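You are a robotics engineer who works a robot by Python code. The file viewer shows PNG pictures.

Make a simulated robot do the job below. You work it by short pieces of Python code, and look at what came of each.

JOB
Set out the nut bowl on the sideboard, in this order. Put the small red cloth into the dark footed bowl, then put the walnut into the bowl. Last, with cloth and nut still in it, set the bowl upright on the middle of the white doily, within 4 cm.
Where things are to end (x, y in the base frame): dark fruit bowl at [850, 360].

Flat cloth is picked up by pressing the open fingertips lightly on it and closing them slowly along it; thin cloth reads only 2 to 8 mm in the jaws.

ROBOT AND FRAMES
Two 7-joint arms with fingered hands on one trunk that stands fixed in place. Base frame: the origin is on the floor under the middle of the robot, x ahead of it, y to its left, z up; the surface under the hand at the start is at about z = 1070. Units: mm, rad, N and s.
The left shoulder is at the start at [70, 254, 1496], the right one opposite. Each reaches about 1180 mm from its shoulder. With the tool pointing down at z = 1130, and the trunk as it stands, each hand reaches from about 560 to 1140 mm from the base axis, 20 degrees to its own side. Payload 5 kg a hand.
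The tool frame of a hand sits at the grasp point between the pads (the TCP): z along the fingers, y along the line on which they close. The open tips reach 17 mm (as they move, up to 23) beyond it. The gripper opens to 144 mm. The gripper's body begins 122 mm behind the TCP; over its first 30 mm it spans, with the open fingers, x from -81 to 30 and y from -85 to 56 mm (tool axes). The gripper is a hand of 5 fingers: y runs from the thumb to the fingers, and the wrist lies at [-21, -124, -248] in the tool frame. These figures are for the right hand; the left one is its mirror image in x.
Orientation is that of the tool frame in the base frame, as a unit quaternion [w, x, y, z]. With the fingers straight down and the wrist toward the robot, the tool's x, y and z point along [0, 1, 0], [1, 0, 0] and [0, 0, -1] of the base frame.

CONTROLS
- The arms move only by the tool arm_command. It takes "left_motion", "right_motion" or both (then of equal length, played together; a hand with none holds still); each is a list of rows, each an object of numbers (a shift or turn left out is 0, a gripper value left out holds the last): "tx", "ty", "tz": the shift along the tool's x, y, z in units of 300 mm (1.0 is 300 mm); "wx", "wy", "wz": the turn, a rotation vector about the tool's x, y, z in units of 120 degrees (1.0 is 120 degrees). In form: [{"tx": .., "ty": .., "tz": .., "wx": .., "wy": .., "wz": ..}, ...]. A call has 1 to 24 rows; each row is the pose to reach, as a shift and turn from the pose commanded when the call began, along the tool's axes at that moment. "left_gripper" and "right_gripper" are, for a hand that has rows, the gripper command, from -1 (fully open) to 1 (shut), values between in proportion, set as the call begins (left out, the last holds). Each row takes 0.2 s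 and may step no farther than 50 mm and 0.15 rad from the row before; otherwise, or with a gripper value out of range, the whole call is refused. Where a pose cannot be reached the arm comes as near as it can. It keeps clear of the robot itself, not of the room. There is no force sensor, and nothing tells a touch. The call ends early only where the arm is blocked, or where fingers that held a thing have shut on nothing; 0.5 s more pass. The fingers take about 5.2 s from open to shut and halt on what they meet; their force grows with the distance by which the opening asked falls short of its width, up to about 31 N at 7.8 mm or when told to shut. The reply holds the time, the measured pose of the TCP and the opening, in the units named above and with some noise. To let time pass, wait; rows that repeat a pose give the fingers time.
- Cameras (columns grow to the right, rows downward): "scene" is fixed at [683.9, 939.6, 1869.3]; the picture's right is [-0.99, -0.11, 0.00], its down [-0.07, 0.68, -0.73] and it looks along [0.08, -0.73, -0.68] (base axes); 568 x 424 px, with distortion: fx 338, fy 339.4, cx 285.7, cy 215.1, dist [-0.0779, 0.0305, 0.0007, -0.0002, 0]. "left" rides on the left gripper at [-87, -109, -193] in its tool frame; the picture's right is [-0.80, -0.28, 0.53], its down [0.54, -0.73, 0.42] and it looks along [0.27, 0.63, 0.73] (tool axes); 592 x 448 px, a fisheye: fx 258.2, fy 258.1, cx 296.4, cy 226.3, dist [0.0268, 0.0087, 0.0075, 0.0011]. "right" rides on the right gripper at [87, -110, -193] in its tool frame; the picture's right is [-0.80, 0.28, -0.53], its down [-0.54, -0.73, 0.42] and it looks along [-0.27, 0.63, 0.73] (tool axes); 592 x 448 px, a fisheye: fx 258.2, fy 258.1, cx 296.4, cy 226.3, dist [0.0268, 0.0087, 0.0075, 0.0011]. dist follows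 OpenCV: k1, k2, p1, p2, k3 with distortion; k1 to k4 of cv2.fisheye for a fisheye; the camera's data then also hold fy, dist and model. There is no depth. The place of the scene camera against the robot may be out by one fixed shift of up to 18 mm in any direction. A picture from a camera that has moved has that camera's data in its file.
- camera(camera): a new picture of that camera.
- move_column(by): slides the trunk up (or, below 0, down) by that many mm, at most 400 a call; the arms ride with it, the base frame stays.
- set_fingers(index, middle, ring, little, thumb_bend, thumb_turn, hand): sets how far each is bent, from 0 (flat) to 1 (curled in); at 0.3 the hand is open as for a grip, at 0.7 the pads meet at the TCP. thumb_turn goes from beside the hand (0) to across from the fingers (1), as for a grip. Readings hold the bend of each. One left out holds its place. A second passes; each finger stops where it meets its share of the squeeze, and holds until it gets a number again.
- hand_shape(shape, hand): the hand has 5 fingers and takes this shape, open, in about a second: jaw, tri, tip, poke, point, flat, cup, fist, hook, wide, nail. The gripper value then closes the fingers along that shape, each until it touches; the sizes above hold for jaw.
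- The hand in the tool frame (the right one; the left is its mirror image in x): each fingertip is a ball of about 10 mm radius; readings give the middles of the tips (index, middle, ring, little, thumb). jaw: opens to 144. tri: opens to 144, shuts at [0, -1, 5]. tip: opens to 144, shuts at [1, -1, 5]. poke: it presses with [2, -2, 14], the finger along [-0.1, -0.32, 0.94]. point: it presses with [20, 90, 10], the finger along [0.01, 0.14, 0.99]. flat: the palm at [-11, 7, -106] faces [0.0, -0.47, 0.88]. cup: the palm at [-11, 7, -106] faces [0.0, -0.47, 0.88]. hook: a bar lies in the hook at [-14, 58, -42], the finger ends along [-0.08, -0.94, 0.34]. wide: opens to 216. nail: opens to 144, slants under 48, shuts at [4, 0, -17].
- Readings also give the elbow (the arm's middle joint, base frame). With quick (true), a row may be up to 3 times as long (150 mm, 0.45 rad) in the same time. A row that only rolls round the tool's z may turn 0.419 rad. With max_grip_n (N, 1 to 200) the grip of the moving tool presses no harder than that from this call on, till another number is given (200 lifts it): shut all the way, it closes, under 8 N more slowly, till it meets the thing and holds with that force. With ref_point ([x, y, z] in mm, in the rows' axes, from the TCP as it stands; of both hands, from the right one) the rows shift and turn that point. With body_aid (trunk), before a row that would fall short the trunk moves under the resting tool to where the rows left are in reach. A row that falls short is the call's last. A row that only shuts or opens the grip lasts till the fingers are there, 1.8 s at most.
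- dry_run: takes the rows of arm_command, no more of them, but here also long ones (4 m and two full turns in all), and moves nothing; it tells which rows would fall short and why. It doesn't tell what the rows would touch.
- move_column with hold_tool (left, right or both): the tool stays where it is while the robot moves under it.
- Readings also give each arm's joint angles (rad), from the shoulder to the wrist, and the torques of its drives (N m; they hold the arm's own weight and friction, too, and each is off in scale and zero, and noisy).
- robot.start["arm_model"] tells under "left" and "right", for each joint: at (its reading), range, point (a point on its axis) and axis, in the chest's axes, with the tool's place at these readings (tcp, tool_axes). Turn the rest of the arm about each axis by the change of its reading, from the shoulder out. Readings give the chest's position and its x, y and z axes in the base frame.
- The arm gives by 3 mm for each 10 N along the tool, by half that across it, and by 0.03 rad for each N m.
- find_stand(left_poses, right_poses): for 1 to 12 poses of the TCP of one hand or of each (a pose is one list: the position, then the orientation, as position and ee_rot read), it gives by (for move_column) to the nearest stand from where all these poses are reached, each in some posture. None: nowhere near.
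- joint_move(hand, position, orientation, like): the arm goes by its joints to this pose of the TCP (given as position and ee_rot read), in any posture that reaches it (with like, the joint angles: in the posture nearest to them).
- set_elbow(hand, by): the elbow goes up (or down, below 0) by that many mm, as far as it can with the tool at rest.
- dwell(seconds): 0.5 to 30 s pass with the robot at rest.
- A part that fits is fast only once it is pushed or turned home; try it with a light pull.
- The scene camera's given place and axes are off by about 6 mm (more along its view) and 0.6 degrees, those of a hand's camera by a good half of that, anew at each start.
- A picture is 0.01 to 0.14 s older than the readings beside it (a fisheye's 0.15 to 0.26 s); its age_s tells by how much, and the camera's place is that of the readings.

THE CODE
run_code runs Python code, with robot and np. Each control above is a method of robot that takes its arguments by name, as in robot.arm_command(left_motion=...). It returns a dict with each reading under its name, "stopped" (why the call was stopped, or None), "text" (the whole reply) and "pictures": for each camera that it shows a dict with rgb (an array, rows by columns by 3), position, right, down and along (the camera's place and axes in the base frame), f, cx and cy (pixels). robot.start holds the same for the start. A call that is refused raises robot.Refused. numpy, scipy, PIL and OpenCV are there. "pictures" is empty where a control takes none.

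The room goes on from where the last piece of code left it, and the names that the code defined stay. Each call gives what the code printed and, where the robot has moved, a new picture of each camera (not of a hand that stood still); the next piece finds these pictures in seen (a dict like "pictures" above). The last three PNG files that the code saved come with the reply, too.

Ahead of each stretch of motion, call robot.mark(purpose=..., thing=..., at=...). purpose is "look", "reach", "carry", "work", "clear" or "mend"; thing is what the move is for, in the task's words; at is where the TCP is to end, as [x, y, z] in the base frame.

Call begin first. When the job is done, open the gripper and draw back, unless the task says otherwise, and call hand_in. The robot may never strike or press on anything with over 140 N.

Request:
begin()

```text
The code runs in /workdir/runs/start0.
clock: 0.0
left_position: [633.2, 546.4, 1495.0]
left_ee_rot: [-0.001, 0.707, 0.707, 0.0]
left_gripper_width: 143.5
left_shape: jaw
left_bend: [0.3, 0.3, 0.3, 0.3, 0.3, 0.97]
left_fingertips: [[-9.4, 80.7, 5.3], [16.0, 81.3, 6.6], [38.9, 82.9, -0.7], [60.9, 79.5, -26.7], [0.1, -82.7, 2.8]]
left_joint angles: [0.97, 1.21, -0.188, 1.888, 1.285, -1.813, 0.374]
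left_joint torques: [24.3, 22.18, 15.46, -0.85, -0.89, 3.4, 0.26]
left_elbow: [231.0, 689.6, 1427.7]
right_position: [796.5, -219.1, 1452.9]
right_ee_rot: [0.0, 0.707, 0.707, -0.001]
right_gripper_width: 143.8
right_shape: jaw
right_bend: [0.3, 0.3, 0.3, 0.3, 0.3, 0.97]
right_fingertips: [[9.0, 80.9, 4.8], [-16.3, 82.1, 5.9], [-38.5, 82.4, -0.2], [-60.8, 80.2, -25.8], [-0.1, -83.0, 3.0]]
right_joint angles: [1.497, 0.73, -0.997, 1.766, -2.075, 1.702, -2.293]
right_joint torques: [44.63, 0.32, 18.46, 1.09, -2.01, -1.9, 0.0]
right_elbow: [437.4, -543.2, 1489.6]
trunk travel left (down, up): [-594.0, 346.0]
chest position: [11.8, 1.1, 1497.6]
chest axes: [[1.0, -0.0002, -0.0076], [0.0002, 1.0, -0.0009], [0.0076, 0.0009, 1.0]]
at 0 s; pictures: scene, right, left
```

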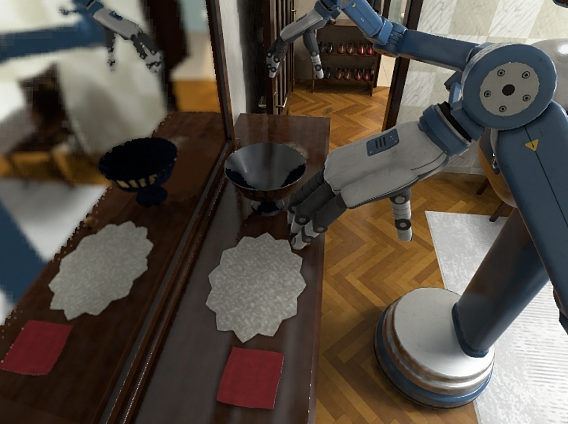

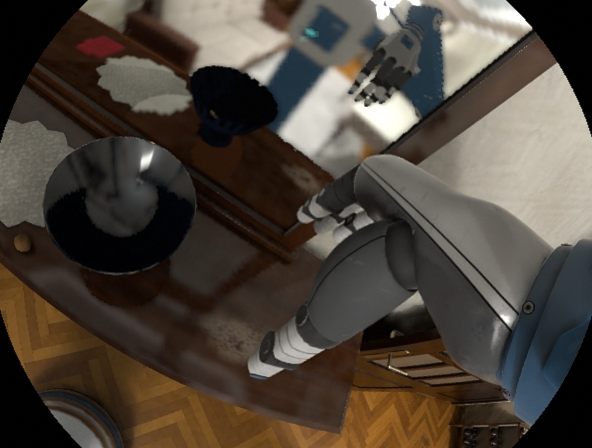

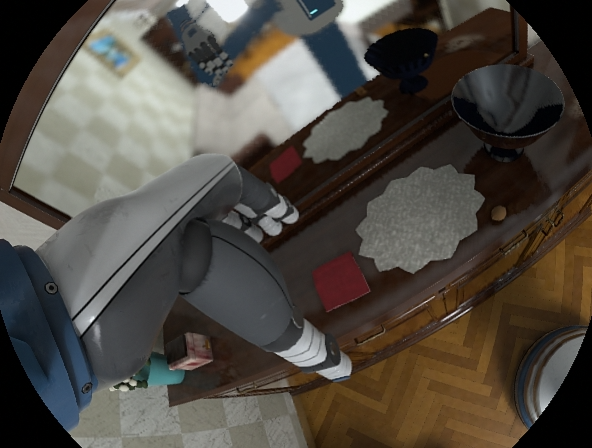

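```python
import cv2, json
from PIL import Image
print(robot.start.keys())
P0=robot.start['pictures']
for k,v in P0.items():
    print(k,{a:(b if a!='rgb' else b.shape) for a,b in v.items()})
print(json.dumps(robot.start['arm_model'],default=lambda o:np.array(o).tolist()))
def save(p,name,box=None,s=3,gamma=0.7):
    im=p['rgb']
    if box: im=im[box[1]:box[3],box[0]:box[2]]
    im=(255*(im/255.)**gamma).astype(np.uint8)
    im=cv2.resize(im,None,fx=s,fy=s,interpolation=cv2.INTER_CUBIC)
    Image.fromarray(im).save(name)
for k in P0: save(P0[k],k+'0.png',s=2.5)
```

```text
dict_keys(['stopped', 'text', 'clock', 'left_position', 'left_ee_rot', 'left_gripper_width', 'left_shape', 'left_bend', 'left_fingertips', 'left_joint angles', 'left_joint torques', 'left_elbow', 'right_position', 'right_ee_rot', 'right_gripper_width', 'right_shape', 'right_bend', 'right_fingertips', 'right_joint angles', 'right_joint torques', 'right_elbow', 'trunk travel left (down, up)', 'chest position', 'chest axes', 'pictures', 'arm_model'])
scene {'position': array([ 683.9,  939.6, 1869.3]), 'right': array([-0.9939, -0.1102,  0.    ]), 'down': array([-0.075,  0.676, -0.733]), 'along': array([ 0.0808, -0.7286, -0.6802]), 'f': 338.0, 'cx': 285.7, 'cy': 215.1, 'fy': 339.4, 'dist': array([-0.0779,  0.0305,  0.0007, -0.0002,  0.    ]), 'model': 'radial', 'age_s': 0.059, 'rgb': (424, 568, 3)}
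right {'position': array([ 688.9, -130.7, 1648.2]), 'right': array([ 0.285 , -0.7962,  0.5337]), 'down': array([-0.7282, -0.5419, -0.4197]), 'along': array([ 0.6233, -0.2691, -0.7343]), 'f': 258.2, 'cx': 296.4, 'cy': 226.3, 'fy': 258.1, 'dist': array([0.0268, 0.0087, 0.0075, 0.0011]), 'model': 'fisheye', 'age_s': 0.174, 'rgb': (448, 592, 3)}
left {'position': array([ 523.7,  457.1, 1689.4]), 'right': array([-0.2858, -0.7954, -0.5345]), 'down': array([-0.7258,  0.5439, -0.4212]), 'along': array([ 0.6257,  0.2675, -0.7328]), 'f': 258.2, 'cx': 296.4, 'cy': 226.3, 'fy': 258.1, 'dist': array([0.0268, 0.0087, 0.0075, 0.0011]), 'model': 'fisheye', 'age_s': 0.238, 'rgb': (448, 592, 3)}
{"left": {"at": [0.9711, 1.20969, -0.1878, 1.88914, 1.28421, -1.81392, 0.3735], "range": [[-1.15192, 2.96706], [-0.40143, 2.56563], [-2.56563, 2.56563], [0.03491, 2.51327], [-2.86234, 2.86234], [-2.00713, 2.00713], [-3.00197, 3.00197]], "point": [[58.7, 170.3, 0.8], [58.7, 252.4, 0.9], [99.8, 383.7, -26.7], [220.2, 687.9, -65.8], [316.0, 669.2, 38.3], [482.4, 564.6, 256.6], [516.1, 564.6, 213.1]], "axis": [[0.0, -1.0, -0.0009], [0.5581, -0.0008, 0.8298], [-0.2931, -0.9357, 0.1963], [0.6585, -0.3464, -0.6681], [-0.5666, 0.3562, -0.7431], [-0.289, -0.9304, -0.2256], [-0.6126, -0.0013, 0.7904]], "slides": [false, false, false, false, false, false, false], "tcp": [610.1, 543.7, 10.0], "tool_axes": [[0.0006, 1.0, 0.0022], [0.9999, -0.0007, 0.0136], [0.0136, 0.0022, -0.9999]]}, "right": {"at": [1.49784, 0.73007, -0.99711, 1.7661, -2.07467, 1.70152, -2.29406], "range": [[-1.15192, 2.96706], [-0.40143, 2.56563], [-2.56563, 2.56563], [0.03491, 2.51327], [-2.86234, 2.86234], [-2.00713, 2.00713], [-3.00197, 3.00197]], "point": [[58.7, -173.1, 0.5], [58.7, -255.1, 0.4], [163.1, -348.7, -6.5], [427.6, -545.2,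 -4.9], [517.9, -461.2, 66.7], [646.9, -243.0, 215.2], [680.6, -243.0, 171.8]], "axis": [[0.0, -1.0, -0.0009], [-0.0654, 0.0009, -0.9979], [0.7436, -0.6668, -0.0493], [-0.3063, -0.4052, 0.8614], [0.4388, 0.7429, 0.5055], [-0.592, 0.6623, -0.4594], [0.6131, 0.0, -0.79]], "slides": [false, false, false, false, false, false, false], "tcp": [774.7, -221.7, -31.2], "tool_axes": [[0.0004, 1.0, 0.0003], [0.9999, -0.0005, 0.0142], [0.0142, 0.0003, -0.9999]]}}
at 0 s; pictures: scene0.png, right0.png, left0.png
```

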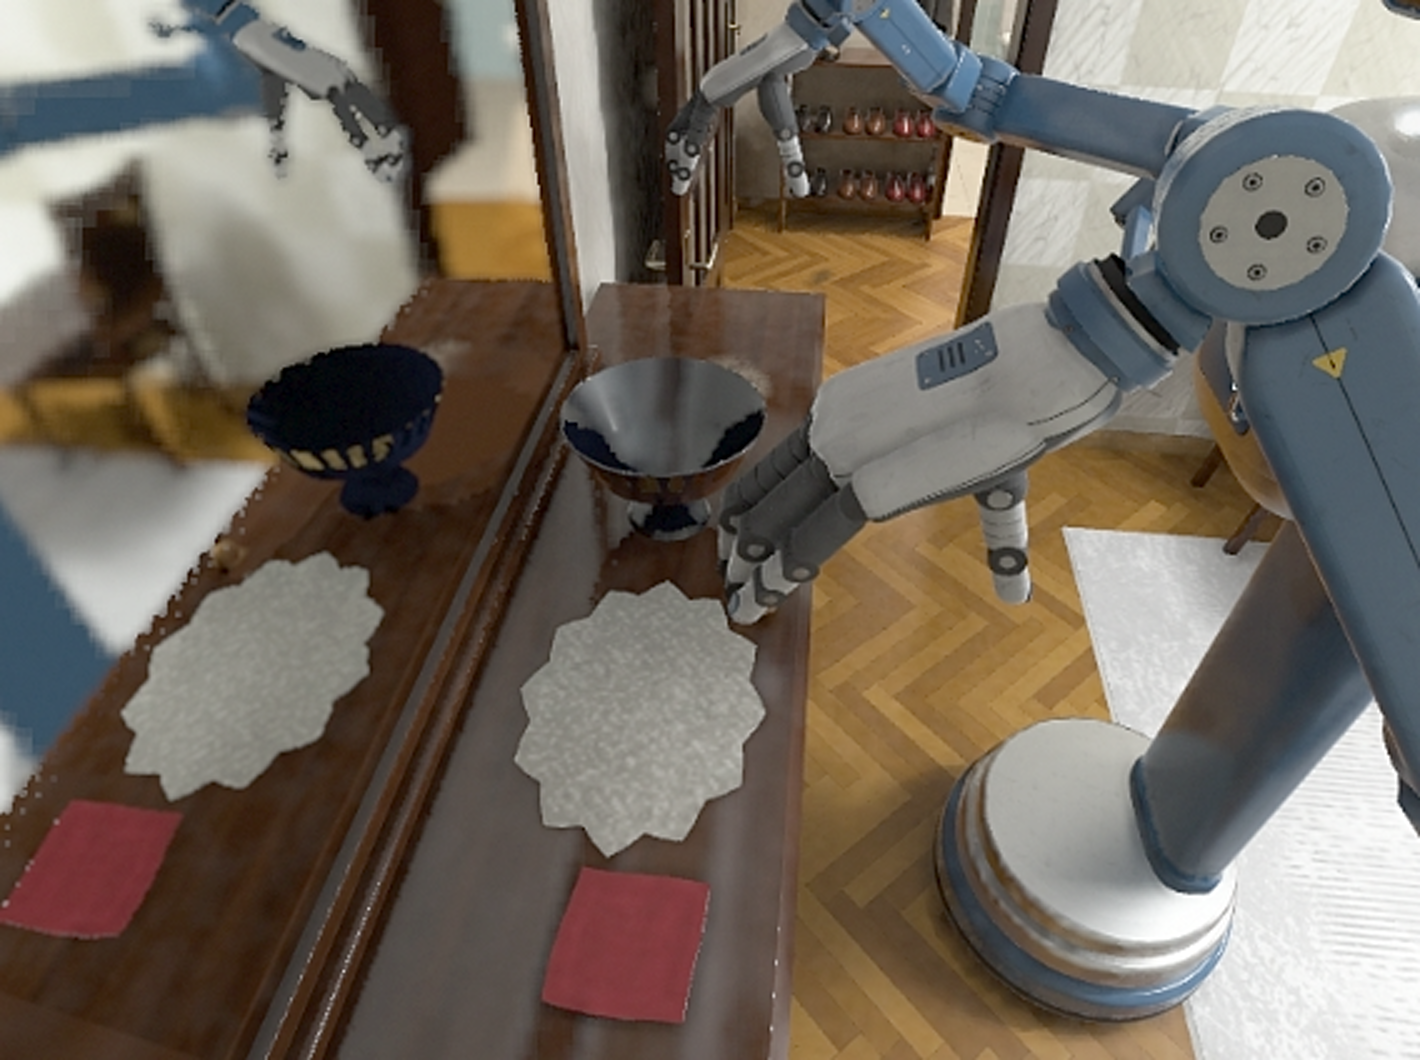

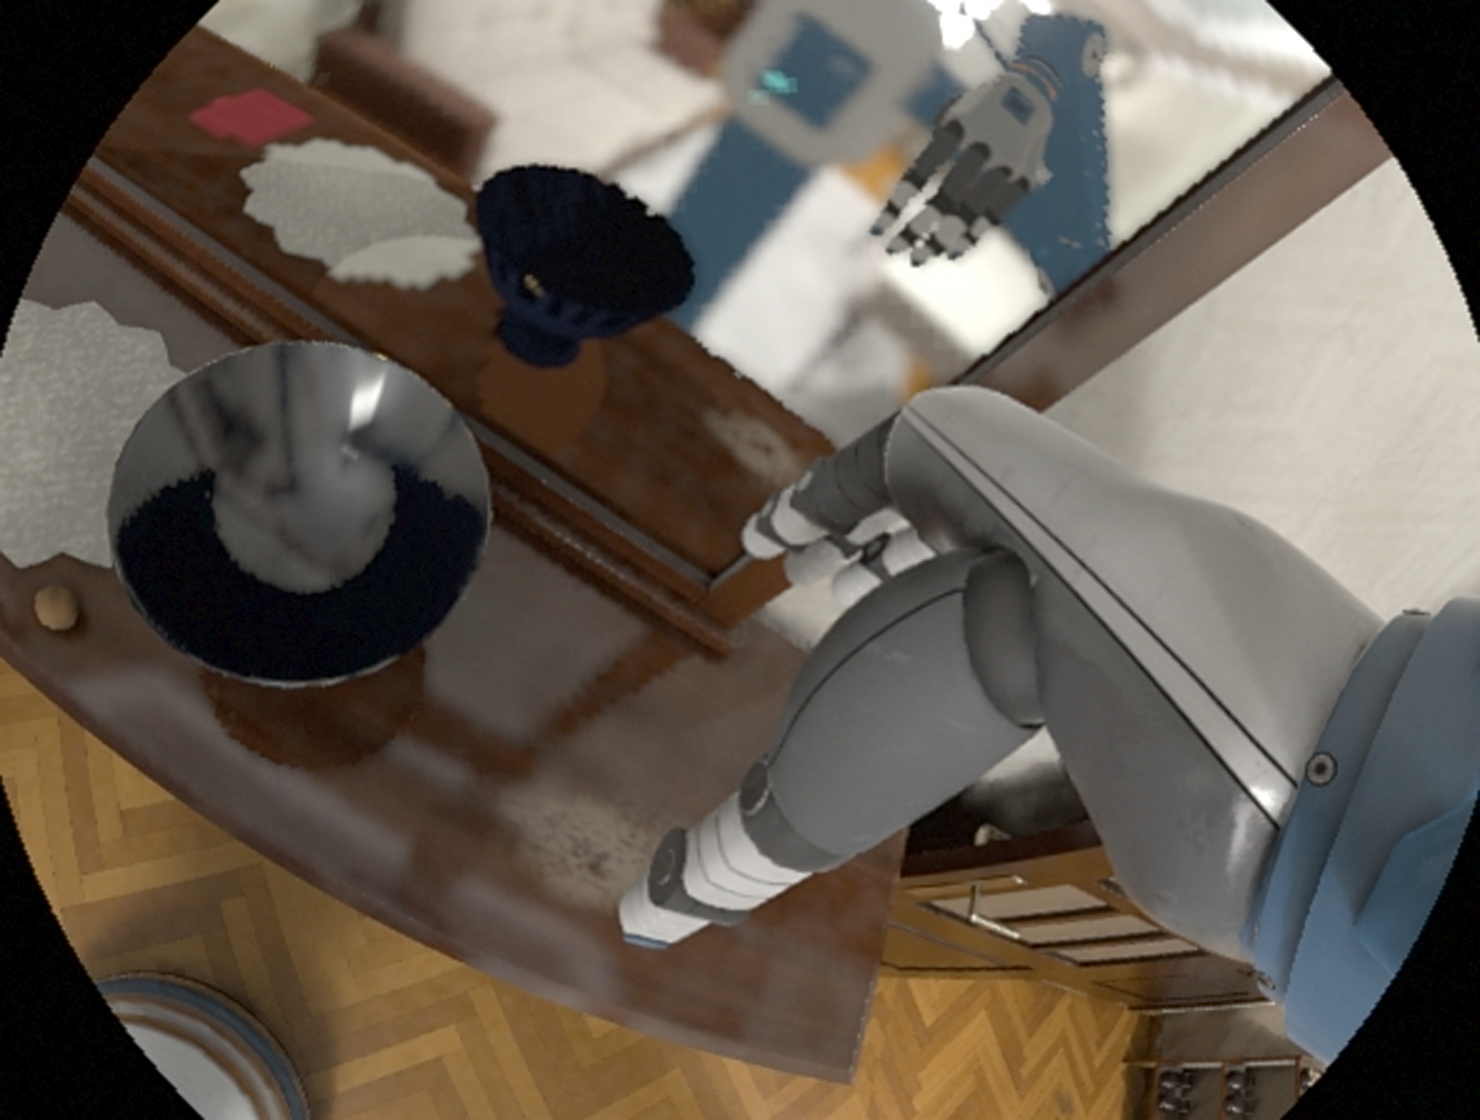

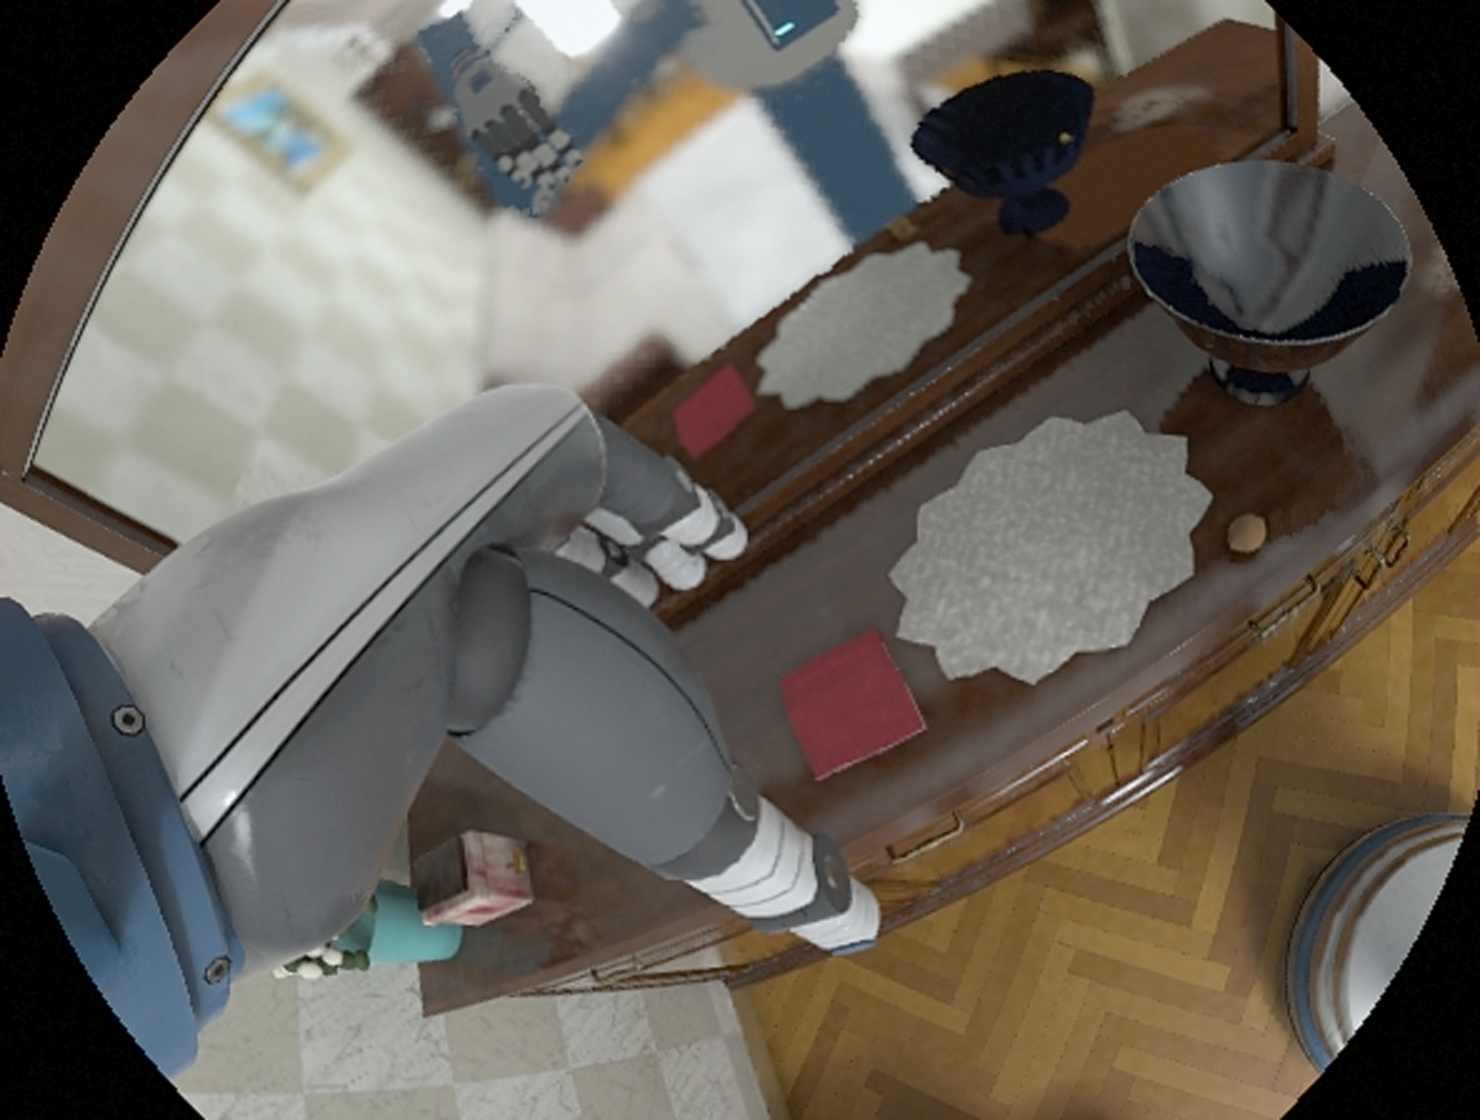

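```python
from scipy.spatial.transform import Rotation as Rot, Slerp
from scipy.optimize import least_squares
np.set_printoptions(precision=3,suppress=True,linewidth=150)
def KK(p): return np.array([[p['f'],0,p['cx']],[0,p['fy'],p['cy']],[0,0,1.]])
def RR(p): return np.array([p['right'],p['down'],p['along']]).T
def ray(p,uv):
    uv=np.array(uv,float).reshape(-1,1,2)
    if p['model']=='fisheye': n=cv2.fisheye.undistortPoints(uv,KK(p),np.array(p['dist']))
    else: n=cv2.undistortPoints(uv,KK(p),np.array(p['dist']))
    n=n.reshape(-1,2); d=np.c_[n,np.ones(len(n))]@RR(p).T
    return d/np.linalg.norm(d,axis=1)[:,None]
def proj(p,X):
    X=np.array(X,float).reshape(-1,3); c=(X-p['position'])@RR(p)
    if p['model']=='fisheye':
        r=np.hypot(c[:,0],c[:,1]); th=np.arctan2(r,c[:,2]); k=p['dist']
        td=th*(1+k[0]*th**2+k[1]*th**4+k[2]*th**6+k[3]*th**8)
        return np.c_[p['f']*td*c[:,0]/r+p['cx'],p['fy']*td*c[:,1]/r+p['cy']]
    return cv2.projectPoints(c,np.zeros(3),np.zeros(3),KK(p),np.array(p['dist']))[0].reshape(-1,2)
def onz(p,uv,z):
    d=ray(p,uv); t=(z-p['position'][2])/d[:,2]
    return p['position']+d*t[:,None]
def tri(*obs):
    A=np.zeros((3,3));b=np.zeros(3)
    for p,uv in obs:
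        d=ray(p,uv)[0];M=np.eye(3)-np.outer(d,d);A+=M;b+=M@p['position']
    X=np.linalg.solve(A,b)
    return X,[round(float(np.linalg.norm(np.cross(X-p['position'],ray(p,uv)[0]))),1) for p,uv in obs]
def u(pts,s=2.5,o=(0,0)): return (np.array(pts,float)+0.5)/s-0.5+np.array(o)
S,R_,L=P0['scene'],P0['right'],P0['left']
cs=u([(581,868),(710,884),(684,1023),(542,1000)]); cl=u([(877,629),(926,730),(817,780),(780,680)])
for a,b in zip(cs,cl): print('cloth',tri((S,a),(L,b)), onz(S,a,1070),onz(L,b,1070))
print('nut',tri((L,u((1246,534))),(R_,u((56,607)))))
print('corner',tri((S,u((825,294))),(R_,u((853,1084)))))
print('front edge',onz(S,u([(825,294),(808,700),(790,1050)]),1070))
print('back edge',onz(S,u([(350,1050),(470,700),(590,370)]),1070))
save(S,'a.png',(200,125,330,235),8); save(L,'b.png',(430,50,580,235),6); save(R_,'c.png',(0,110,220,320),5)
```

```text
cloth (array([ 864.543,  566.005, 1064.676]), [6.0, 6.0]) [[ 857.967  572.137 1070.   ]] [[ 867.773  562.85  1070.   ]]
cloth (array([ 734.914,  567.755, 1063.321]), [5.8, 5.8]) [[ 729.331  573.788 1070.   ]] [[ 738.2    564.483 1070.   ]]
cloth (array([ 743.907,  696.936, 1064.028]), [6.6, 6.6]) [[ 737.452  701.668 1070.   ]] [[ 748.145  692.509 1070.   ]]
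cloth (array([ 872.05 ,  693.479, 1067.69 ]), [6.5, 6.5]) [[ 865.536  697.602 1070.   ]] [[ 877.442  690.61  1070.   ]]
nut (array([ 719.27 ,  196.994, 1091.283]), [1.7, 1.7])
corner (array([ 647.869, -691.491, 1057.738]), [12.3, 12.3])
front edge [[ 636.233 -667.665 1070.   ]
 [ 641.698  343.496 1070.   ]
 [ 644.331  713.245 1070.   ]]
back edge [[1020.11   758.545 1070.   ]
 [1031.594  387.859 1070.   ]
 [1048.474 -328.715 1070.   ]]
at 0 s; pictures: a.png, b.png, c.png
```

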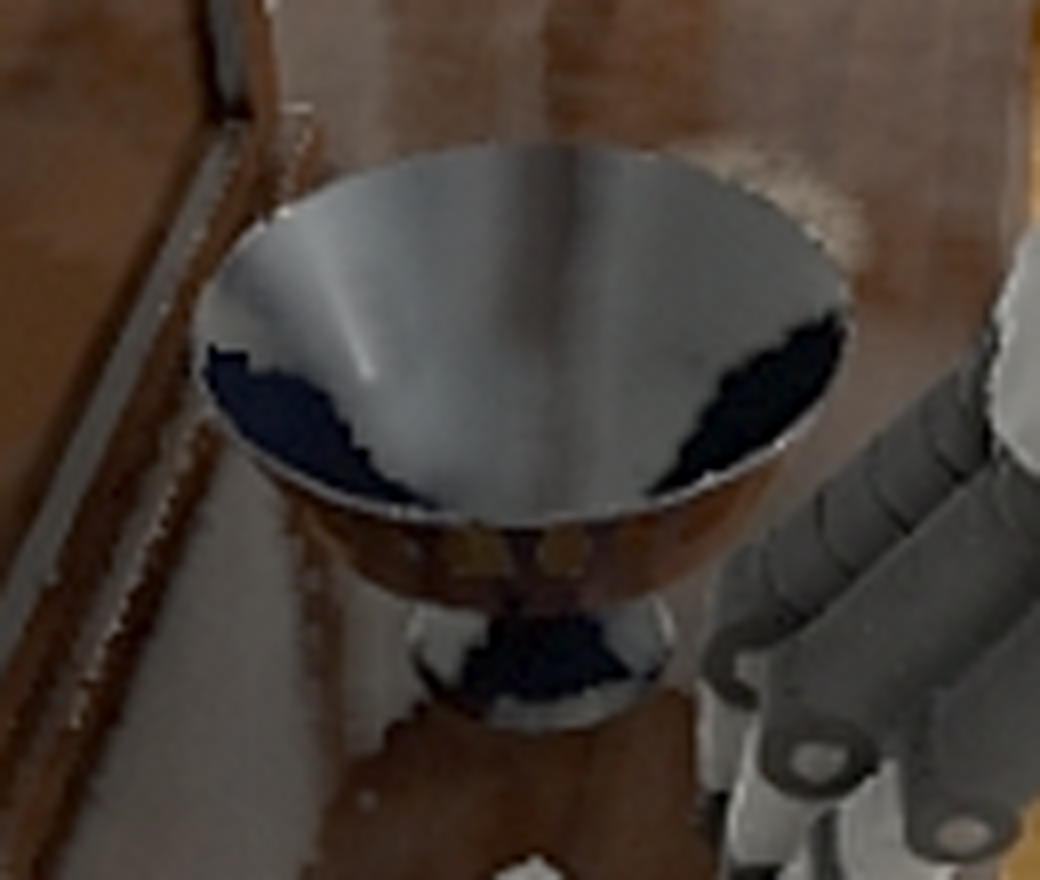

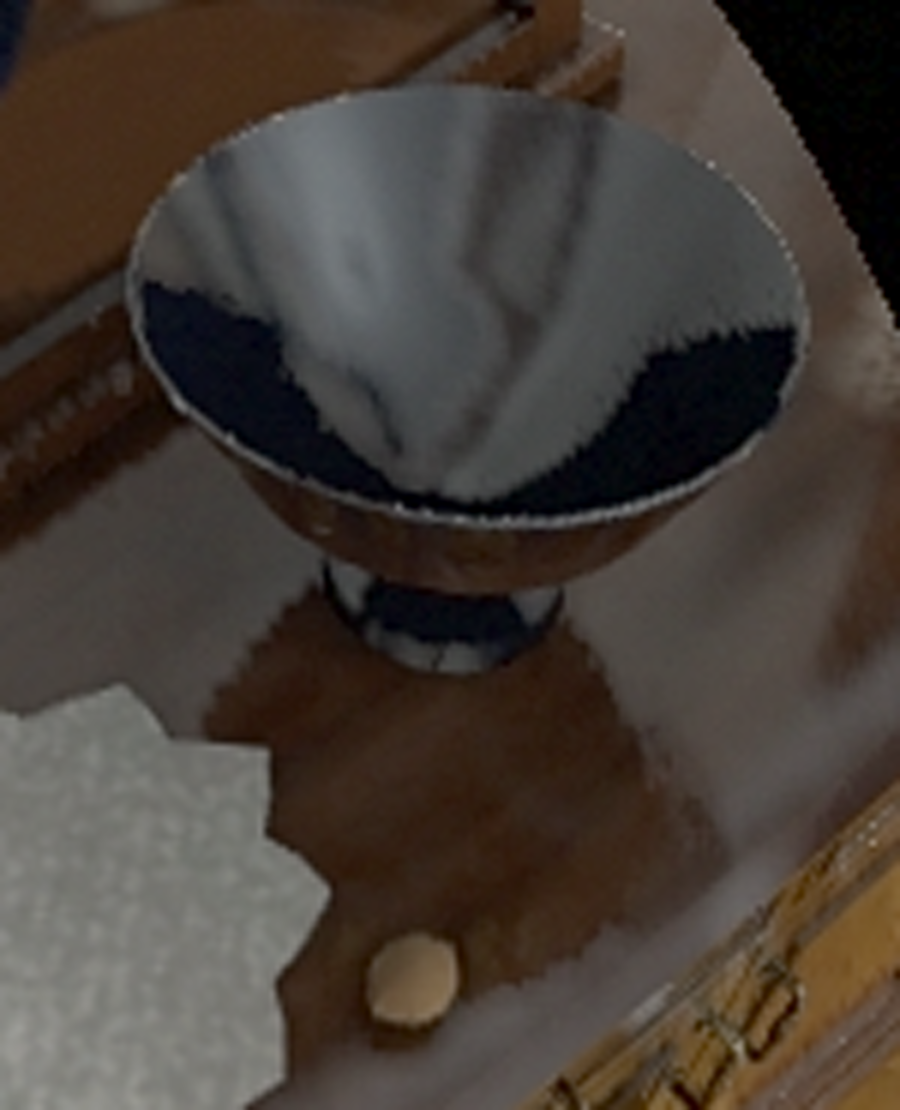

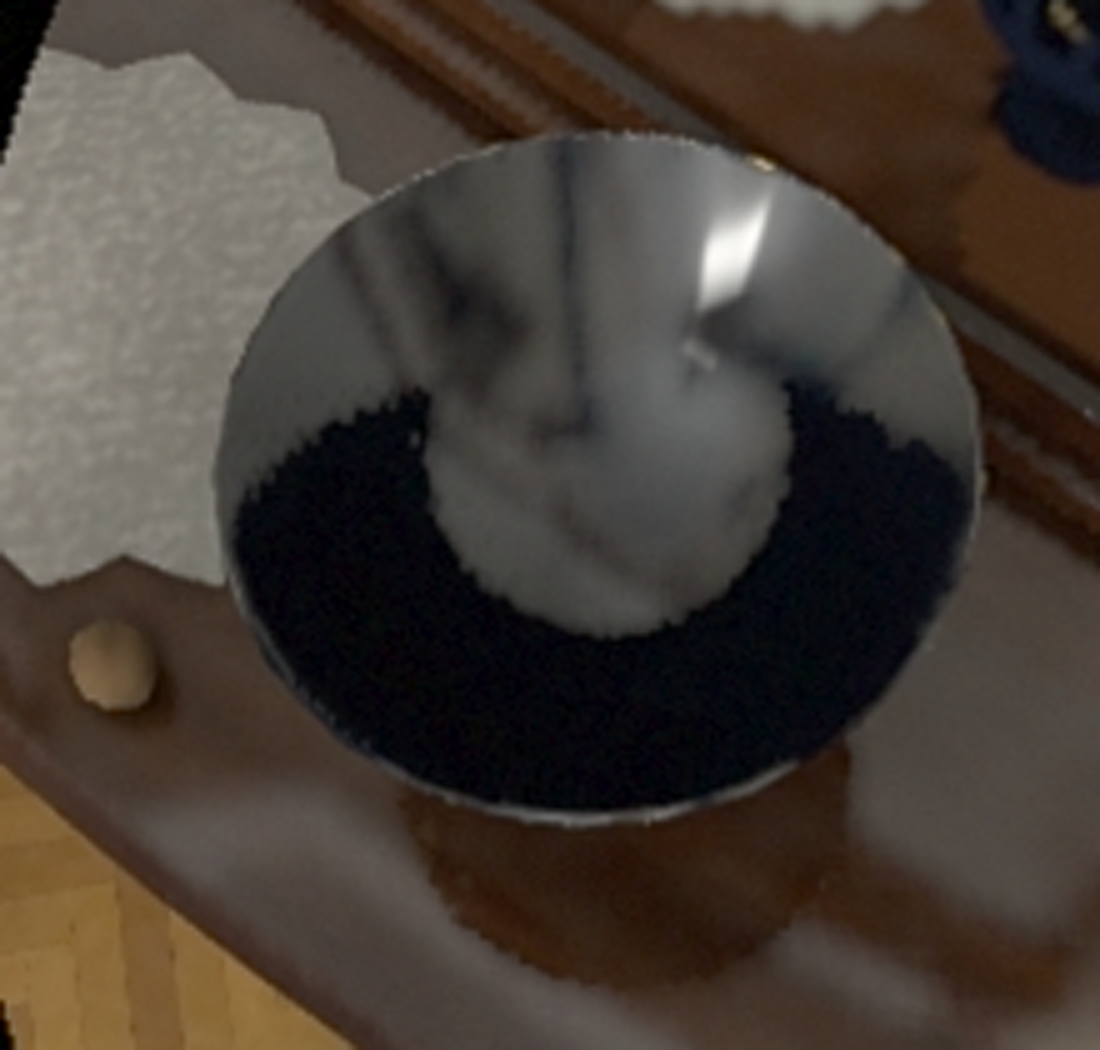

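```python
rimS=u([(193,335),(215,270),(280,212),(400,160),(540,141),(680,155),(790,205),(852,300),(835,375),(750,460),(640,505),(520,522),(400,512),(290,470),(215,400)],8,(200,125))
rimL=u([(128,280),(150,215),(200,160),(280,115),(350,93),(450,85),(580,105),(710,163),(780,235),(808,320),(785,410),(720,472),(620,515),(500,525),(390,513),(290,478),(200,420),(145,345)],6,(430,50))
rimR=u([(215,480),(235,370),(300,265),(400,185),(500,143),(620,131),(765,160),(880,240),(950,335),(982,470),(950,600),(870,710),(780,775),(650,820),(560,823),(440,798),(330,735),(250,630)],5,(0,110))
def fitc(obs,x0,zfix=None):
    def f(x):
        z=x[3] if zfix is None else zfix
        return np.concatenate([np.linalg.norm(onz(p,uv,z)[:,:2]-x[:2],axis=1)-x[2] for p,uv in obs])
    r=least_squares(f,x0); return r.x,np.std(r.fun)
print(fitc([(L,rimL),(R_,rimR)],[850,0,130,1250]))
print(fitc([(S,rimS),(L,rimL),(R_,rimR)],[850,0,130,1250]))
for z in (1220,1230,1240,1250):
    print(z,[fitc([o],[850,0,130],z) for o in [(S,rimS),(L,rimL),(R_,rimR)]])
footS=u([(405,640),(425,685),(480,720),(545,732),(610,718),(660,680),(675,635)],8,(200,125))
footL=u([(320,570),(335,615),(380,655),(450,675),(510,662),(550,630),(565,595)],6,(430,50))
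print(fitc([(S,footS)],[850,0,60],1072),fitc([(L,footL)],[850,0,60],1072))
# ortho views
def ortho(p,z,x=(600,1150),y=(-250,850),res=1.0):
    xs=np.arange(x[1],x[0],-res); ys=np.arange(y[1],y[0],-res)
    X,Y=np.meshgrid(xs,ys,indexing='ij'); uv=proj(p,np.c_[X.ravel(),Y.ravel(),np.full(X.size,z)]).reshape(*X.shape,2).astype(np.float32)
    im=cv2.remap(p['rgb'],uv[...,0],uv[...,1],cv2.INTER_CUBIC); im=(255*(im/255.)**0.65).astype(np.uint8)
    return im
def grid(im,x=(600,1150),y=(-250,850),res=1.0,st=50):
    im=im.copy()
    for gx in np.arange(np.ceil(x[0]/st)*st,x[1],st):
        r=int((x[1]-gx)/res); im[min(r,im.shape[0]-1),::4]=(0,255,0); cv2.putText(im,str(int(gx)),(0,r),0,0.4,(255,255,0))
    for gy in np.arange(np.ceil(y[0]/st)*st,y[1],st):
        c=int((y[1]-gy)/res); im[::4,min(c,im.shape[1]-1)]=(0,255,0); cv2.putText(im,str(int(gy)),(c,12),0,0.4,(255,255,0))
    return im
for n,p in zip('abc',(S,L,R_)): Image.fromarray(grid(ortho(p,1070))).save(n+'.png')
```

```text
(array([ 869.226,   28.939,  132.876, 1249.458]), np.float64(0.7619675263775046))
(array([ 864.699,   31.267,  133.534, 1247.305]), np.float64(7.2974631694629855))
1220 [(array([857.791,  -1.864, 139.712]), np.float64(1.593446508029684)), (array([891.753,   0.062, 142.034]), np.float64(0.6218092710949729)), (array([883.145,  40.854, 142.496]), np.float64(0.6515945663607914))]
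1230 [(array([855.113,  12.636, 137.56 ]), np.float64(1.5689055176087814)), (array([883.912,   9.798, 139.008]), np.float64(0.6085623756732444)), (array([878.609,  36.848, 139.169]), np.float64(0.6363775050258769))]
1240 [(array([852.435,  27.136, 135.408]), np.float64(1.5443645271878583)), (array([876.071,  19.535, 135.983]), np.float64(0.595315480251535)), (array([874.073,  32.842, 135.841]), np.float64(0.6211604436909564))]
1250 [(array([849.757,  41.635, 133.257]), np.float64(1.5198235367669417)), (array([868.23 ,  29.272, 132.957]), np.float64(0.5820685848298226)), (array([869.536,  28.835, 132.513]), np.float64(0.6059433823560676))]
(array([850.45 ,  36.86 ,  60.264]), np.float64(0.9722013222168399)) (array([869.612,  27.18 ,  59.169]), np.float64(0.4230117258912516))
at 0 s; pictures: a.png, b.png, c.png
```

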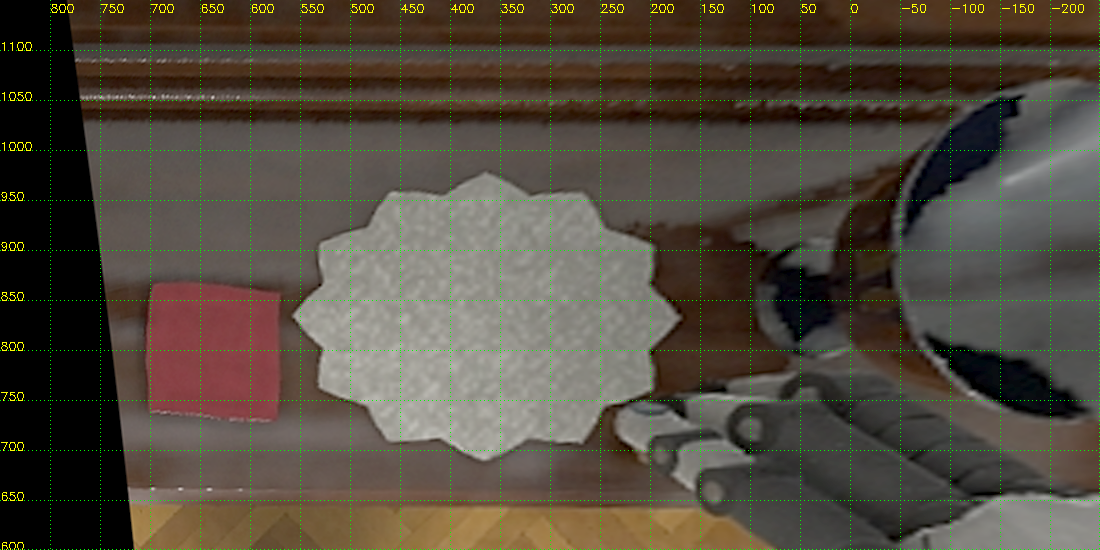

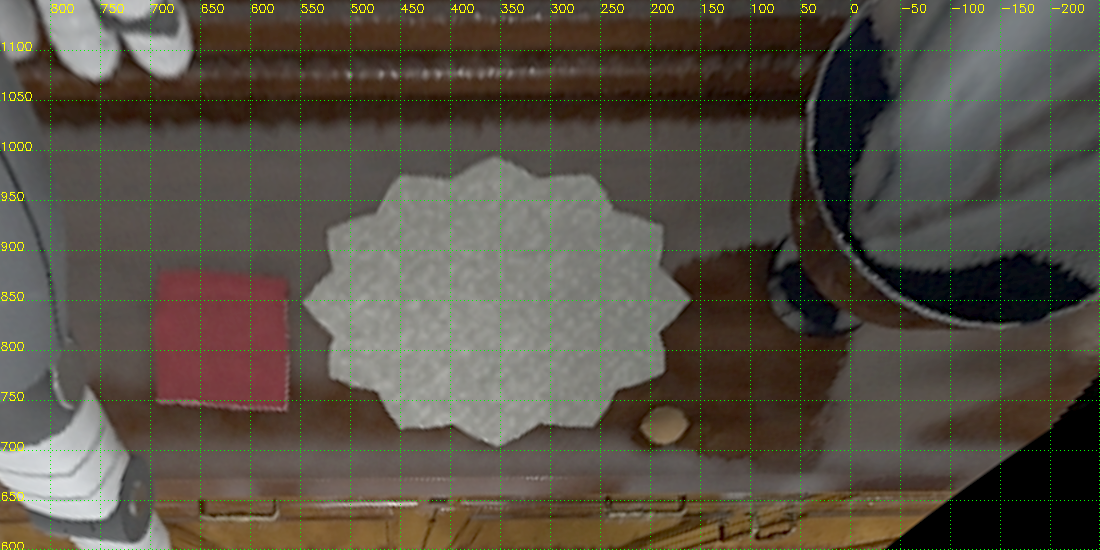

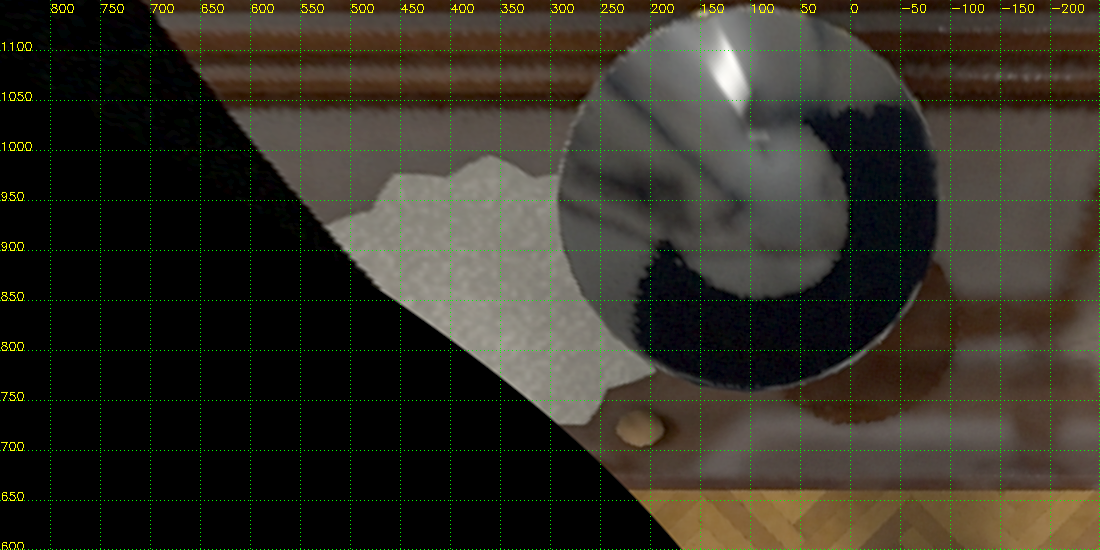

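```python
from scipy.interpolate import CubicSpline, PchipInterpolator
def q2R(q): return Rot.from_quat([q[1],q[2],q[3],q[0]])
def R2q(R): q=R.as_quat(); return [float(q[3]),float(q[0]),float(q[1]),float(q[2])]
DOWN=Rot.from_matrix(np.array([[0,1,0],[1,0,0],[0,0,-1.]]).T)
def yaw(d): return Rot.from_euler('z',d,degrees=True)*DOWN
last=robot.start
CMD={h:(np.array(last[h+'_position'],float),q2R(last[h+'_ee_rot'])) for h in('left','right')}
def gv(w): return float(np.clip(1-2*w/144.,-1,1))
def path(h,wps,step=42,rstep=0.12,n=None,start=None):
    p0,R0=start or CMD[h]
    Ps=np.array([p0]+[np.array(w[0],float) for w in wps]); Rs=Rot.concatenate([R0]+[w[1] for w in wps])
    d=[max(np.linalg.norm(Ps[i+1]-Ps[i])/step,(Rs[i].inv()*Rs[i+1]).magnitude()/rstep,1e-3) for i in range(len(wps))]
    t=np.r_[0,np.cumsum(d)]; fp=PchipInterpolator(t,Ps); fr=Slerp(t,Rs)
    tt=np.linspace(0,t[-1],600); PP=fp(tt); QQ=fr(np.clip(tt,0,t[-1]))
    ds=np.maximum(np.linalg.norm(np.diff(PP,axis=0),axis=1)/step,(QQ[:-1].inv()*QQ[1:]).magnitude()/rstep)+1e-9
    s=np.r_[0,np.cumsum(ds)]
    if n is None: n=int(np.ceil(s[-1]+2))
    v=np.minimum(1,np.minimum(np.arange(1,n+1),np.arange(n,0,-1))/3.); c=np.cumsum(v)/v.sum()*s[-1]
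    ti=np.clip(np.interp(c,s,tt),0,t[-1])
    return [(fp(x),fr(x)) for x in ti]
def rows(h,poses):
    p0,R0=CMD[h]; out=[]
    for p,R in poses:
        t=R0.inv().apply(np.array(p,float)-p0)/300; w=(R0.inv()*R).as_rotvec()/np.radians(120)
        out.append(dict(zip(('tx','ty','tz','wx','wy','wz'),map(float,np.r_[t,w]))))
    return out
def tips(r,h): return np.array(r[h+'_position'])+q2R(r[h+'_ee_rot']).apply(np.array(r[h+'_fingertips']))
def show(r,hs):
    print('t',r['clock'],'stopped',r['stopped'])
    for h in hs:
        print(h,np.array(r[h+'_position']),'err',np.array(r[h+'_position'])-CMD[h][0],'rot',(q2R(r[h+'_ee_rot'])*CMD[h][1].inv()).as_rotvec(),'w',r[h+'_gripper_width'],'\n  tipz',tips(r,h)[:,2],'tq',r[h+'_joint torques'],'\n  q',r[h+'_joint angles'],'bend',r[h+'_bend'])
def play(left=None,right=None,lg=None,rg=None,**kw):
    global last
    ps={h:v for h,v in(('left',left),('right',right)) if v}
    n=len(next(iter(ps.values())))
    for i in range(0,n,24):
        a=dict(kw)
        for h,v in ps.items(): a[h+'_motion']=rows(h,v[i:i+24])
        if lg is not None: a['left_gripper']=lg
        if rg is not None: a['right_gripper']=rg
        last=robot.arm_command(**a)
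        for h,v in ps.items(): e=v[i:i+24][-1]; CMD[h]=(np.array(e[0],float),e[1])
        if last['stopped']: print(last['text']); break
    show(last,ps); return last
pl=path('left',[((790,615,1260),yaw(0)),((808,621,1135),yaw(0))])
print(len(pl),robot.dry_run(left_motion=rows('left',pl))['text'])
robot.mark(purpose='reach',thing='small red cloth',at=[808,621,1092])
r=play(left=pl,lg=gv(84)); print(r['text'])
```

```text
13 every row is in reach
left fingertips at the last pose, as now bent (base frame): [[887.0, 610.0, 1132.0], [888.0, 635.0, 1131.0], [889.0, 658.0, 1137.0], [886.0, 680.0, 1163.0], [723.0, 620.0, 1134.0]]
t 3.7 stopped None
left [ 806.9  619.  1137.7] err [-1.1 -2.   2.7] rot [0.001 0.001 0.   ] w 84.9 
  tipz [1132.315 1131.247 1137.379 1154.806 1133.575] tq [29.88, 33.02, 18.68, 5.36, -0.36, 3.6, 0.2] 
  q [0.62, 1.009, -0.361, 1.443, 1.012, -1.166, 0.084] bend [0.46, 0.47, 0.47, 0.47, 0.47, 0.99]
clock: 3.7
left_position: [806.9, 619.0, 1137.7]
left_ee_rot: [-0.001, 0.707, 0.707, 0.0]
left_gripper_width: 84.9
left_shape: jaw
left_bend: [0.46, 0.47, 0.47, 0.47, 0.47, 0.99]
left_fingertips: [[-7.9, 52.5, 5.3], [14.8, 52.1, 6.4], [38.5, 53.5, 0.3], [60.4, 55.8, -17.1], [0.0, -53.1, 4.2]]
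left_joint angles: [0.62, 1.009, -0.361, 1.443, 1.012, -1.166, 0.084]
left_joint torques: [29.88, 33.02, 18.68, 5.36, -0.36, 3.6, 0.2]
left_elbow: [248.9, 641.2, 1303.3]
right_position: [796.5, -218.9, 1452.6]
right_ee_rot: [0.0, 0.707, 0.707, -0.001]
right_gripper_width: 143.8
right_shape: jaw
right_bend: [0.3, 0.3, 0.3, 0.3, 0.3, 0.97]
right_fingertips: [[9.0, 80.9, 4.8], [-16.3, 82.1, 5.9], [-38.5, 82.4, -0.2], [-60.8, 80.2, -25.8], [-0.1, -83.0, 3.0]]
right_joint angles: [1.499, 0.73, -0.998, 1.766, -2.073, 1.703, -2.293]
right_joint torques: [45.54, 0.71, 18.36, 1.48, -1.91, -2.06, -0.07]
right_elbow: [437.4, -543.2, 1489.6]
left joints allow a turn about the tool's z of: [1.396, -1.745]
trunk travel left (down, up): [-594.0, 346.0]
chest position: [12.1, 1.0, 1497.4]
chest axes: [[1.0, 0.0, -0.0078], [0.0, 1.0, -0.0009], [0.0078, 0.0009, 1.0]]
at 4 s; pictures: scene, left
```

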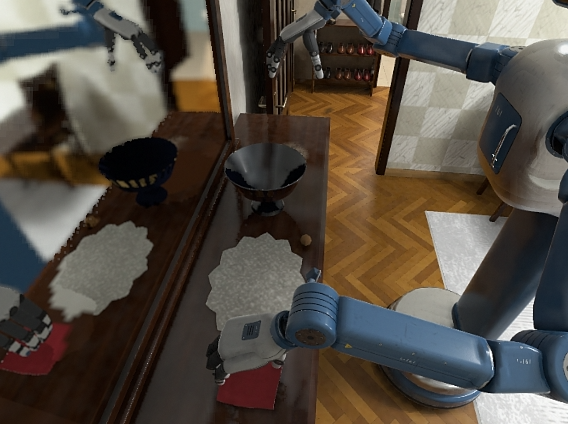

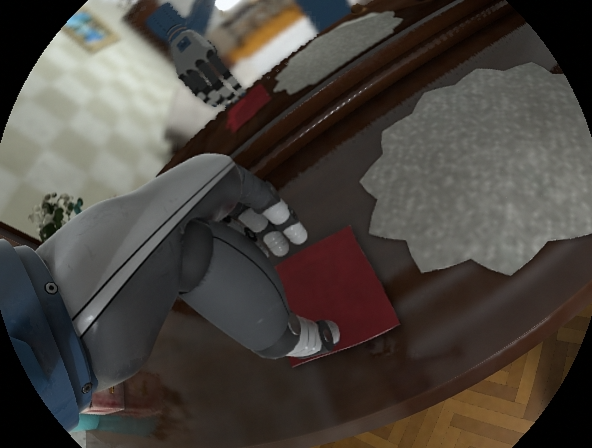

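```python
L1=robot.camera(camera='left')['pictures']['left']; S1=seen['scene']
def dmask(p,z,box=dict(x=(680,1020),y=(150,560)),res=0.5):
    return cv2.cvtColor(ortho(p,z,res=res,**box),cv2.COLOR_RGB2GRAY).astype(np.float32)
def align(pa,pb,z,box):
    a=dmask(pa,z,box);b=dmask(pb,z,box)
    W=np.eye(2,3,dtype=np.float32)
    cc,W=cv2.findTransformECC(a,b,W,cv2.MOTION_TRANSLATION,(3,200,1e-6),None,15)
    return round(cc,3),(-W[1,2]*.5,-W[0,2]*.5)
for z in (1066,1070,1074,1078):
    print(z,[np.round(align(L,L1,z,b)[1],1) for b in (dict(x=(760,940),y=(490,558)),dict(x=(690,780),y=(330,520)),dict(x=(920,1010),y=(300,520)),dict(x=(720,770),y=(540,600)))])
print(L1['position'])
Image.fromarray(grid(ortho(L1,1072,x=(650,1020),y=(250,780),res=.5),x=(650,1020),y=(250,780),res=.5)).save('a.png')
save(L1,'b.png',(220,180,440,400),5); save(S1,'c.png',(280,215,330,265),14)
```

```text
1066 [array([ 1.5, -3.1], dtype=float32), array([ 1.9, -0.4], dtype=float32), array([ 2.4, -4.4], dtype=float32), array([ 0.3, 12.3], dtype=float32)]
1070 [array([ 1.3, -2.6], dtype=float32), array([3. , 1.6], dtype=float32), array([ 0.6, -2.5], dtype=float32), array([ 1. , 12.3], dtype=float32)]
1074 [array([ 1.2, -2.1], dtype=float32), array([4. , 3.6], dtype=float32), array([-0.6, -1. ], dtype=float32), array([ 1.7, 12.8], dtype=float32)]
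1078 [array([ 1.1, -1.7], dtype=float32), array([5. , 5.7], dtype=float32), array([-1.9,  0.5], dtype=float32), array([ 2.4, 11.8], dtype=float32)]
[ 696.6  529.8 1329.8]
at 4 s; pictures: a.png, b.png, c.png
```

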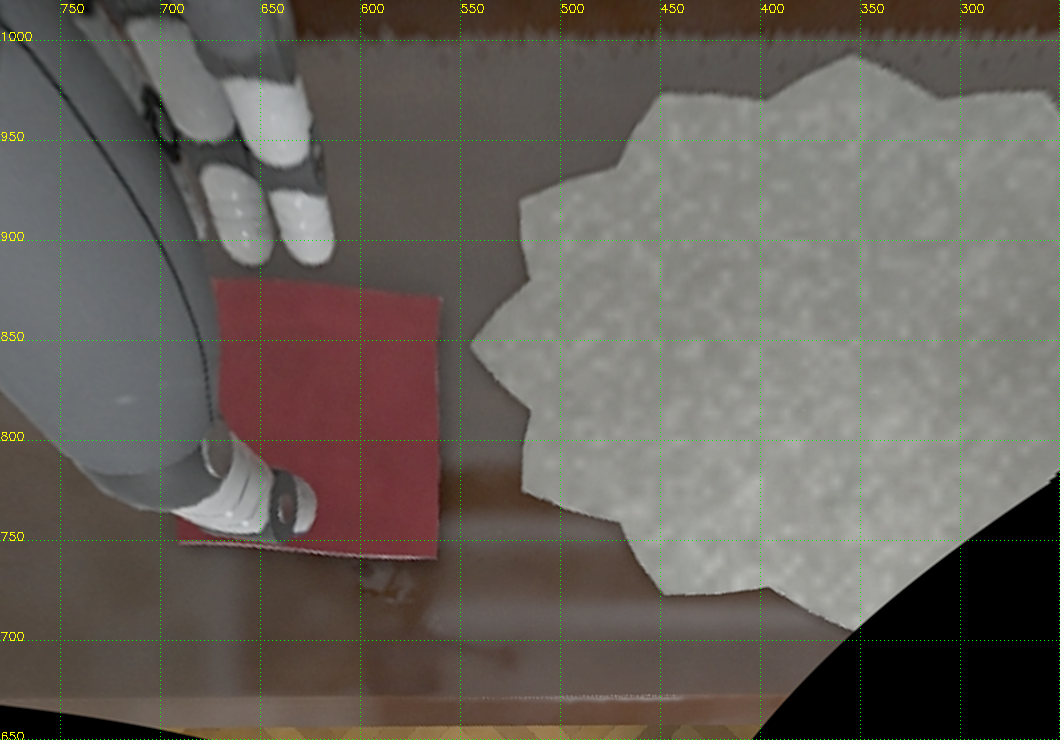

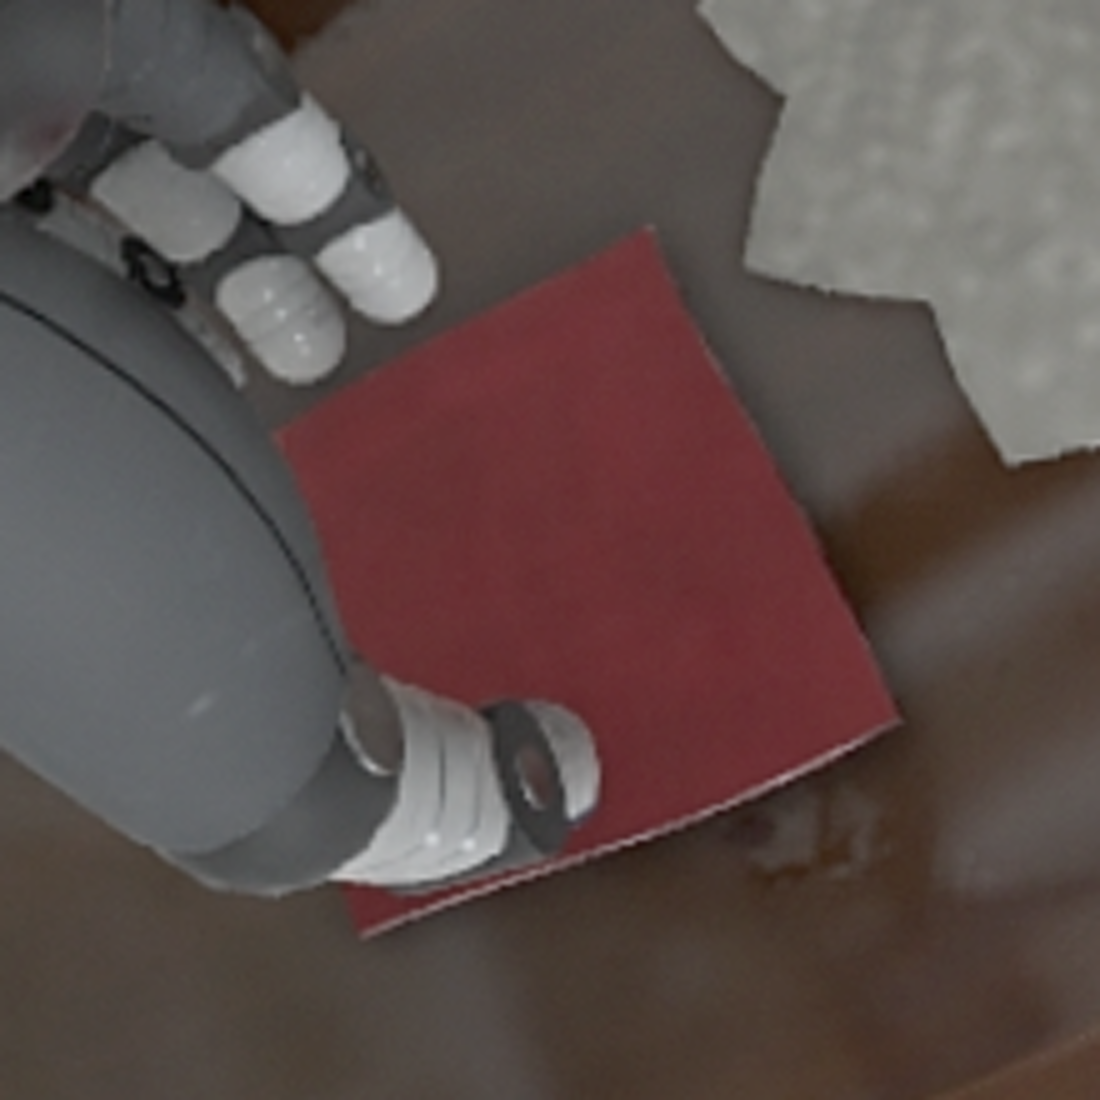

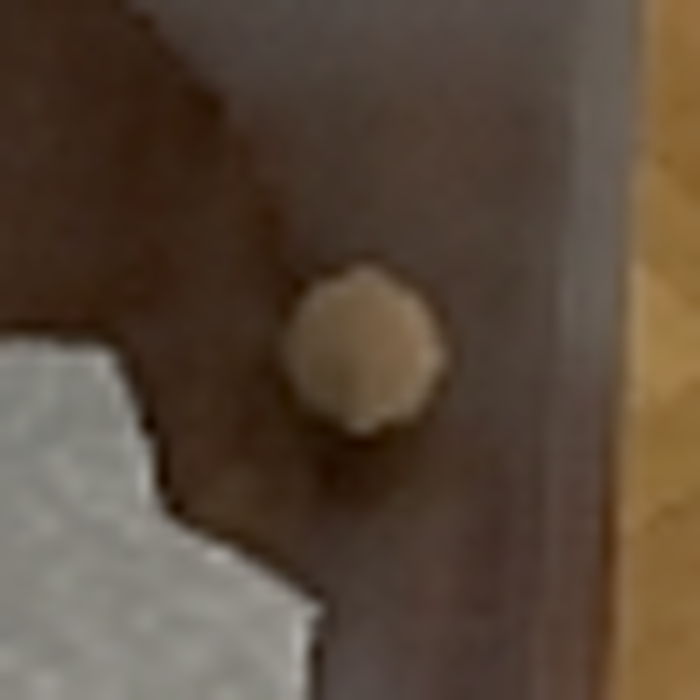

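```python
Rc=Rot.from_rotvec([0,-0.014,0])*yaw(0)
r=play(left=[((810,622,z),Rc) for z in (1122,1108,1098,1092,1089,1088)])
print(r['left_fingertips'])
```

```text
t 5.2 stopped None
left [ 809.3  619.2 1091.1] err [-0.7 -2.8  3.1] rot [ 0.003 -0.    -0.001] w 84.9 
  tipz [1086.52  1085.479 1091.665 1109.158 1086.15 ] tq [29.4, 33.3, 18.4, 5.87, -0.34, 3.48, 0.25] 
  q [0.56, 0.986, -0.36, 1.415, 0.993, -1.079, 0.07] bend [0.46, 0.47, 0.47, 0.47, 0.47, 0.99]
[[-7.9, 52.5, 5.3], [14.8, 52.1, 6.4], [38.5, 53.5, 0.3], [60.4, 55.8, -17.1], [0.0, -53.1, 4.2]]
at 5 s; pictures: scene, left
```

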